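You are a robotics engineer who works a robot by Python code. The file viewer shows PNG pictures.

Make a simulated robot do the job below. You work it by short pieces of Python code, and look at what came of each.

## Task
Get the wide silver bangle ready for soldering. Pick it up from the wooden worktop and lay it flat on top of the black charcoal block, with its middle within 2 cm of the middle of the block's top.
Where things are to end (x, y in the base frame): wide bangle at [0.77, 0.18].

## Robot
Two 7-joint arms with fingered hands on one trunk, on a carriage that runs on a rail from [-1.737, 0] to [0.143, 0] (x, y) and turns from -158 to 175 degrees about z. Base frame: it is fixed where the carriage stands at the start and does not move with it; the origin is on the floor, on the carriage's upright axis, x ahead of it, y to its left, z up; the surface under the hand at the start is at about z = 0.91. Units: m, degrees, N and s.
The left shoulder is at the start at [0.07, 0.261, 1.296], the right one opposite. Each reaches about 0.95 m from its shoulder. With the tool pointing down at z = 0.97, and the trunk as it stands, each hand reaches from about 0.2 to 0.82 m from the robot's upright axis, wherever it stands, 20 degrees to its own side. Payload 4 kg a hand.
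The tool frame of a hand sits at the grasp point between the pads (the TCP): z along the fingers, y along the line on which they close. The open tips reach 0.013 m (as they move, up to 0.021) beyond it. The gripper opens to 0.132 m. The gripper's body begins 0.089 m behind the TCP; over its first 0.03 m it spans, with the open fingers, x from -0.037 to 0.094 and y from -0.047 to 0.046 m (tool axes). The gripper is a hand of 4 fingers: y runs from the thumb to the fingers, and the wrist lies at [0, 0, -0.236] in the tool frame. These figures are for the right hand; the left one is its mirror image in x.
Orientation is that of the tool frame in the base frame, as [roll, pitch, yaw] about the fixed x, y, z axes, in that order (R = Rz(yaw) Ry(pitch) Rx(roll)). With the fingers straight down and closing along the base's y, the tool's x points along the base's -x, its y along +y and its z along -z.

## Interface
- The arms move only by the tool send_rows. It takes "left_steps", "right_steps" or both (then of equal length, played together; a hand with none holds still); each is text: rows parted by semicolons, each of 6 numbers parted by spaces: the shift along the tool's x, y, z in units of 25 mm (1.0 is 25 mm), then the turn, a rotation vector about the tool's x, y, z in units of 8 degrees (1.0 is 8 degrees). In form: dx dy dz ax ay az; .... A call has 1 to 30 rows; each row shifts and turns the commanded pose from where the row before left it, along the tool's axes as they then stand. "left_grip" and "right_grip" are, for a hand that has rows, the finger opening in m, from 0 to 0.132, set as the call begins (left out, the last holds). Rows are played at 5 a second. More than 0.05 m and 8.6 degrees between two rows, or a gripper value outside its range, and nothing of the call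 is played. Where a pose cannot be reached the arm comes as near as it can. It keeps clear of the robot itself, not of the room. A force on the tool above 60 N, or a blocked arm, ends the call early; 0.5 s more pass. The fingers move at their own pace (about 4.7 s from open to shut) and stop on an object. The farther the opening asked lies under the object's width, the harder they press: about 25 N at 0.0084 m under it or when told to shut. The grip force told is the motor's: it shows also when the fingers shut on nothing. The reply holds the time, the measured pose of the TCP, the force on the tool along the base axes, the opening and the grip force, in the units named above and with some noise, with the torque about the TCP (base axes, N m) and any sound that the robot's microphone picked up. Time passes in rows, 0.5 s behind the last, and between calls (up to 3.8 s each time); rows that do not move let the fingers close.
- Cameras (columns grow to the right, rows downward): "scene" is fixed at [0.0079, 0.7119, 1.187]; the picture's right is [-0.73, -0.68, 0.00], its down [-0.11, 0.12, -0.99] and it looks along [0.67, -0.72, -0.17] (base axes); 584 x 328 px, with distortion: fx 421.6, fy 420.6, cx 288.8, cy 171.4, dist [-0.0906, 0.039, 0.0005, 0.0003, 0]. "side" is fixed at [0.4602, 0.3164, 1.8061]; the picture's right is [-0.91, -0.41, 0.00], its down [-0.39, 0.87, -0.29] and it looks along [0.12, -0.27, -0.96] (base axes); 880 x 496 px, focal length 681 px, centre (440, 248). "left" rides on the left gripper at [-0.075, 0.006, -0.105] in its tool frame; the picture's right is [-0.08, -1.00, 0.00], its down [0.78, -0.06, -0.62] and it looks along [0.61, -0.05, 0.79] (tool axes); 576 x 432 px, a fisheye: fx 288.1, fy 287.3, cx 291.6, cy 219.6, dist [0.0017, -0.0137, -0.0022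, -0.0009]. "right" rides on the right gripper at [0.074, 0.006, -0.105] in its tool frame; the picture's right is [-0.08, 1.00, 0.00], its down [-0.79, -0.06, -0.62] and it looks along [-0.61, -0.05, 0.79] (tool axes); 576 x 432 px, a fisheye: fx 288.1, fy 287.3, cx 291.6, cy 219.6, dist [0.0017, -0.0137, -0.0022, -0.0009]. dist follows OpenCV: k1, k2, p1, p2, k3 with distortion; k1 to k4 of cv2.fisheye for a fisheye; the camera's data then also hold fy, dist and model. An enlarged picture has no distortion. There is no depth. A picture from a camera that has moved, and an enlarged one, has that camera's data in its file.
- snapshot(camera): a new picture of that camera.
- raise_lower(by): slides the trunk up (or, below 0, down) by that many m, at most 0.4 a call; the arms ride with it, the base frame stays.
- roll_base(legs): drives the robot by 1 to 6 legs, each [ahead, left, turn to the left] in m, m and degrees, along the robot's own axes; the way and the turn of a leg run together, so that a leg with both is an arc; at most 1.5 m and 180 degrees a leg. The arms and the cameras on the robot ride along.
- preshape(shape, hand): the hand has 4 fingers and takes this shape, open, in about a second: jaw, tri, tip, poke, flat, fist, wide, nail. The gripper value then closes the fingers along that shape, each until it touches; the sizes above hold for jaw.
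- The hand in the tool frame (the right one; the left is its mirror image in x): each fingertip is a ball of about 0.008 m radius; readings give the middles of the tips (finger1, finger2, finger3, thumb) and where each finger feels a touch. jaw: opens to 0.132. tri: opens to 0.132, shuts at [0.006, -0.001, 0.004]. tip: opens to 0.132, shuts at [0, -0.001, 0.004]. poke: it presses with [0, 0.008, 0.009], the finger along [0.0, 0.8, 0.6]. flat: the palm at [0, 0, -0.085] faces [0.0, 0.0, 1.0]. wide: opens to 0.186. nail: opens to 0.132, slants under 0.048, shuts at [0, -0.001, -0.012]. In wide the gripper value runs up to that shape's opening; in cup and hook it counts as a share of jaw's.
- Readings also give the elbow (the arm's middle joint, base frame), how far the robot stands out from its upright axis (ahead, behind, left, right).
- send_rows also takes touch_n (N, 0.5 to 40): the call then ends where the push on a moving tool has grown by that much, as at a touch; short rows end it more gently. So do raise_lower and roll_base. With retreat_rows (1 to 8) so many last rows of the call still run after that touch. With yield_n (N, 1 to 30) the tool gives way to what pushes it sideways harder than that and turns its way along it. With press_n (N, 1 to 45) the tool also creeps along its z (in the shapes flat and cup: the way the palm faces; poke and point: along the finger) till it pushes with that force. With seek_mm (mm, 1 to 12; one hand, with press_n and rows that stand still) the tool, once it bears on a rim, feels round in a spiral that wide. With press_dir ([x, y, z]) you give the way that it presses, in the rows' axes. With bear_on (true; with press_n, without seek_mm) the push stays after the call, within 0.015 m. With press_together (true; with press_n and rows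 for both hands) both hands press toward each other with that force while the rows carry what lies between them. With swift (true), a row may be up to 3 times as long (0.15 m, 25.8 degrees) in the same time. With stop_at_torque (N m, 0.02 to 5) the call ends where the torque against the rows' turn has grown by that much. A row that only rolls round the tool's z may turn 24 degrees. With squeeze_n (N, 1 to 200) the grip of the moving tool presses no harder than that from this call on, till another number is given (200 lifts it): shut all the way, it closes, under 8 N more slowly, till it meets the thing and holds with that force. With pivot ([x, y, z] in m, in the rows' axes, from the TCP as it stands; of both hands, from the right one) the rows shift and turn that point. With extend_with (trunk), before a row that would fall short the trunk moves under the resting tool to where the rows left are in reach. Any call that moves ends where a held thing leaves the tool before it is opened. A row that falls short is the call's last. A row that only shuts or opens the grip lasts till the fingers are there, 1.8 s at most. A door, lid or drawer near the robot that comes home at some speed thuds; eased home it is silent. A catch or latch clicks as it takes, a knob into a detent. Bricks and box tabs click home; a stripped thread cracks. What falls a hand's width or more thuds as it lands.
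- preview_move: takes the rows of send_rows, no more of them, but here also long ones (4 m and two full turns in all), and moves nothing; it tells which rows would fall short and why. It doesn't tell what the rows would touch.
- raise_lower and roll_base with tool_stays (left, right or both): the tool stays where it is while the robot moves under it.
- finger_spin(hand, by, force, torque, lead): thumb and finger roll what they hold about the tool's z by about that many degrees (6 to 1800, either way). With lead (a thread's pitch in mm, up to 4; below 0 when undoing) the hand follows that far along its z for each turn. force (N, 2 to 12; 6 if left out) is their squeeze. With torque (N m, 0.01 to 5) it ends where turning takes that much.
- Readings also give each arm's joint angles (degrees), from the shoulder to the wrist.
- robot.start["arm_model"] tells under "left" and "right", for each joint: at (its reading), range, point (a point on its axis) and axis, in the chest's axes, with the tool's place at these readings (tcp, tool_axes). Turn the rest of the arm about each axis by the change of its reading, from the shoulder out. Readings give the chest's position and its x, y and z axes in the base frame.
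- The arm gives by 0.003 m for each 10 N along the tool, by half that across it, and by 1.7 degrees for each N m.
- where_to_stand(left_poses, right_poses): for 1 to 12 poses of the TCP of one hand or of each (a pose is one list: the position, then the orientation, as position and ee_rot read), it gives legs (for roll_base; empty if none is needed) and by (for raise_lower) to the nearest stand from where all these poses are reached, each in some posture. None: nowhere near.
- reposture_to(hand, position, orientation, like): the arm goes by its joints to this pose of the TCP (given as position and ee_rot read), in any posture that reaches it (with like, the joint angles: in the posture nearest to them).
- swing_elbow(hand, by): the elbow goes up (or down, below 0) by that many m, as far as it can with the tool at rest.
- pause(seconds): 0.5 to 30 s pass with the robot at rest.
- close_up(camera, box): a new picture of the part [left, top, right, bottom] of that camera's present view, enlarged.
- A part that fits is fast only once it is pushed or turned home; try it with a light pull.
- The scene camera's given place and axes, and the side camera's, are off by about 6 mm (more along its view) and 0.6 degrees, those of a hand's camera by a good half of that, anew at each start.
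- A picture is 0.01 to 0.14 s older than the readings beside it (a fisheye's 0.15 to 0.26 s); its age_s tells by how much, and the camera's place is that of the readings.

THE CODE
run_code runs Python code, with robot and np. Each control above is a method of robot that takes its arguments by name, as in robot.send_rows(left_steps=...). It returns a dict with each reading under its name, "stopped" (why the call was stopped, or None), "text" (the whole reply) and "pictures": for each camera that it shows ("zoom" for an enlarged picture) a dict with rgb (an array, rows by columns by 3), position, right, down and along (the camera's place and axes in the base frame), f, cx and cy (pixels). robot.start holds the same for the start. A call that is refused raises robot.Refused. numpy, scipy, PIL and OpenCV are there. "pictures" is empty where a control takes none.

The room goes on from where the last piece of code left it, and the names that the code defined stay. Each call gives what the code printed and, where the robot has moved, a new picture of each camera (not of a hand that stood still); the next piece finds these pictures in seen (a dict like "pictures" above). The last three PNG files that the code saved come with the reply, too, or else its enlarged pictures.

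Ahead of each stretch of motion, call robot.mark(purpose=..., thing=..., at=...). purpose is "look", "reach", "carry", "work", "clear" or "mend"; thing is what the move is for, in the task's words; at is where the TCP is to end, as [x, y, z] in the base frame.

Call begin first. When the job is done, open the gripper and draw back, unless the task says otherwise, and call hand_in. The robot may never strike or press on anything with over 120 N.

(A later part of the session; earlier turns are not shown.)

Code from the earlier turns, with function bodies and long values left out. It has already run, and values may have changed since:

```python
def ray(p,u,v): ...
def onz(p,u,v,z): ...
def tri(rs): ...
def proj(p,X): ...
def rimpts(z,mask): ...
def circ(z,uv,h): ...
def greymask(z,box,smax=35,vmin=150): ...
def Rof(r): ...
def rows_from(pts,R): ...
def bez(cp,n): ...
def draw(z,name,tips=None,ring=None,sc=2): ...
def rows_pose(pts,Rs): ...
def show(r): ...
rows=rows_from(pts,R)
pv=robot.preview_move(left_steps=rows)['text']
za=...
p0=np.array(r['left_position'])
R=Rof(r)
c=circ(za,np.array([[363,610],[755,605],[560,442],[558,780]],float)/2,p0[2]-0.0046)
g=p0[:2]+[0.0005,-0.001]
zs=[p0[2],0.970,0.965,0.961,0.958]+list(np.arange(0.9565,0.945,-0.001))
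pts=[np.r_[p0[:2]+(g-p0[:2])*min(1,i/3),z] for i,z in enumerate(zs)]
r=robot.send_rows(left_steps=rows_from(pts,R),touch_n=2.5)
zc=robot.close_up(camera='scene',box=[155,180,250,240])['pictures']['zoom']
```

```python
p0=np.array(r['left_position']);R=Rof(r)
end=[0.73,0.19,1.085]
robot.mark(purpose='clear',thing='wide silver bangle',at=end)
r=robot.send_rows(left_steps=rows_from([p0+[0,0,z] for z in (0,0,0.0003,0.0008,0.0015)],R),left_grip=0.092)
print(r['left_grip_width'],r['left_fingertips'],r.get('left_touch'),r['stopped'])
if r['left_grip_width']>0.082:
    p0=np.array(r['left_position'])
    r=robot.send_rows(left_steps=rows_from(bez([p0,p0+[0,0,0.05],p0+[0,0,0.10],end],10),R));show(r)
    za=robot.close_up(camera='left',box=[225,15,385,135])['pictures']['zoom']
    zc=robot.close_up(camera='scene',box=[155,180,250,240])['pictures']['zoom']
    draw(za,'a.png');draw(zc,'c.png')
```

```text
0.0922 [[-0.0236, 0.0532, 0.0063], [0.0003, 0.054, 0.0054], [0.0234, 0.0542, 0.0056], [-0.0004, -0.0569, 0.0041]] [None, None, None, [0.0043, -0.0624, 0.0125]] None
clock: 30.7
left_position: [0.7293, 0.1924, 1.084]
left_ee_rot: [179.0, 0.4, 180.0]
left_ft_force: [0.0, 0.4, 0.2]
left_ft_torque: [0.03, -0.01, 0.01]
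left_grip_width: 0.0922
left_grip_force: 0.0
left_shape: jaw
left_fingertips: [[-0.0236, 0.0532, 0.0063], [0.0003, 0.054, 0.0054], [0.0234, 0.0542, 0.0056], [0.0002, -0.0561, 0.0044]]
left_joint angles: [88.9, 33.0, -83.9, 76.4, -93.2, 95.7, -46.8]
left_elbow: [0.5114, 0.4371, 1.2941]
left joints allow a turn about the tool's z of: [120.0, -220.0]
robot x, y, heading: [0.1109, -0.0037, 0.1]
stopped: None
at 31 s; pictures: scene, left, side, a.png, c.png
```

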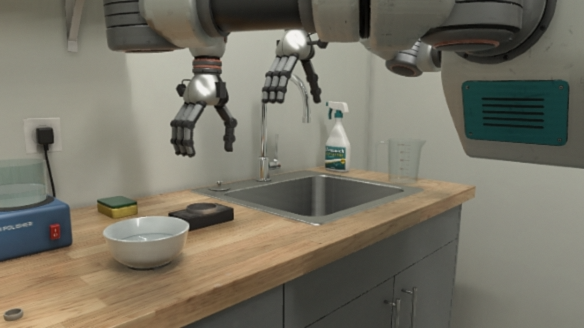

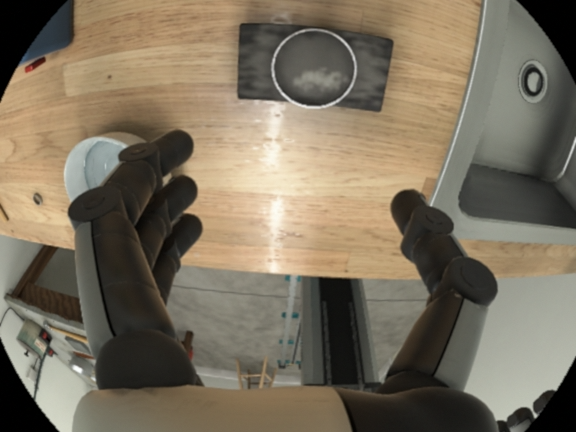

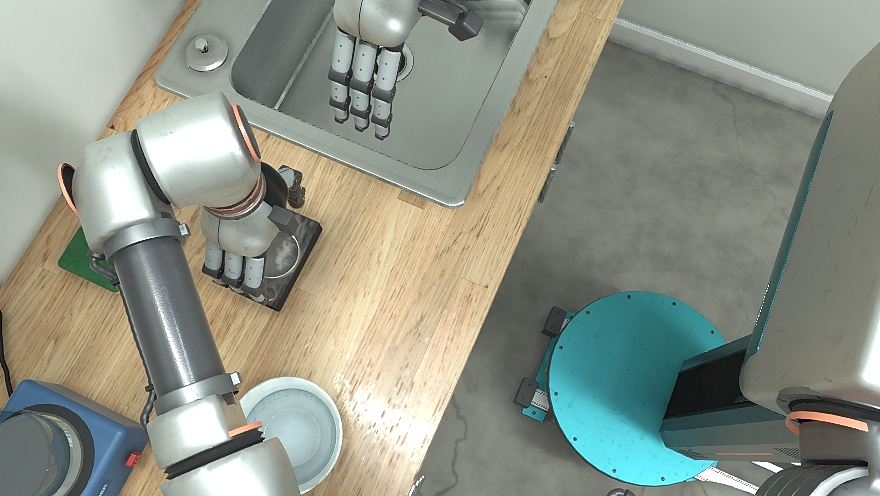

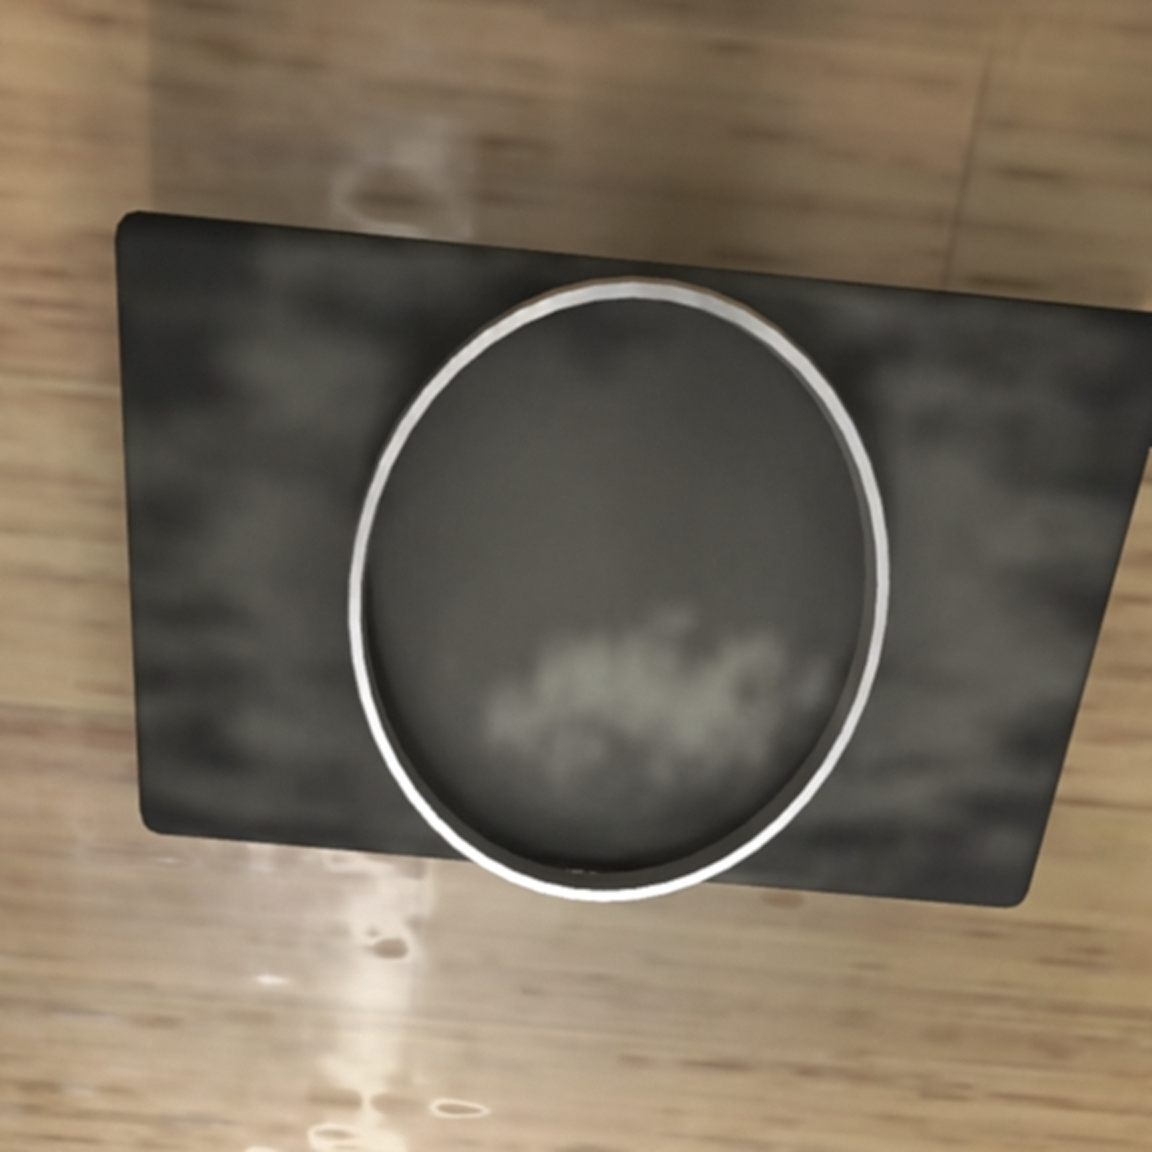

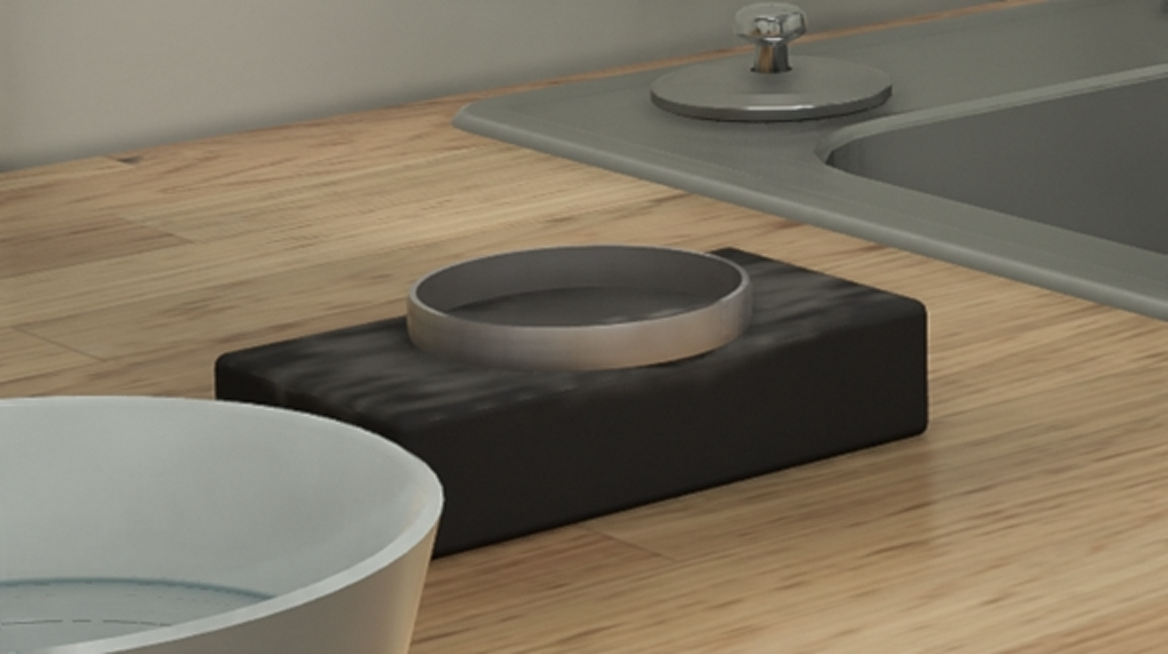

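```python
c=circ(za,rimpts(za,greymask(za,[170,135,448,420],smax=25,vmin=165)),0.949);print('bangle',c)
m=(onz(za,115/2,210/2,0.94)+onz(za,1026/2,908/2,0.94))/2
print('block mid',m,'offset mm',1000*np.linalg.norm(m[:2]-c[0]))
```

```text
bangle (array([0.7713, 0.1789]), np.float64(0.0336), 0.00032, 646)
block mid [0.7731 0.1782 0.94  ] offset mm 1.9266858660216473
at 31 s; pictures: none, as the robot has not moved
```

Request:
hand_in()

```text
Handed in.
```

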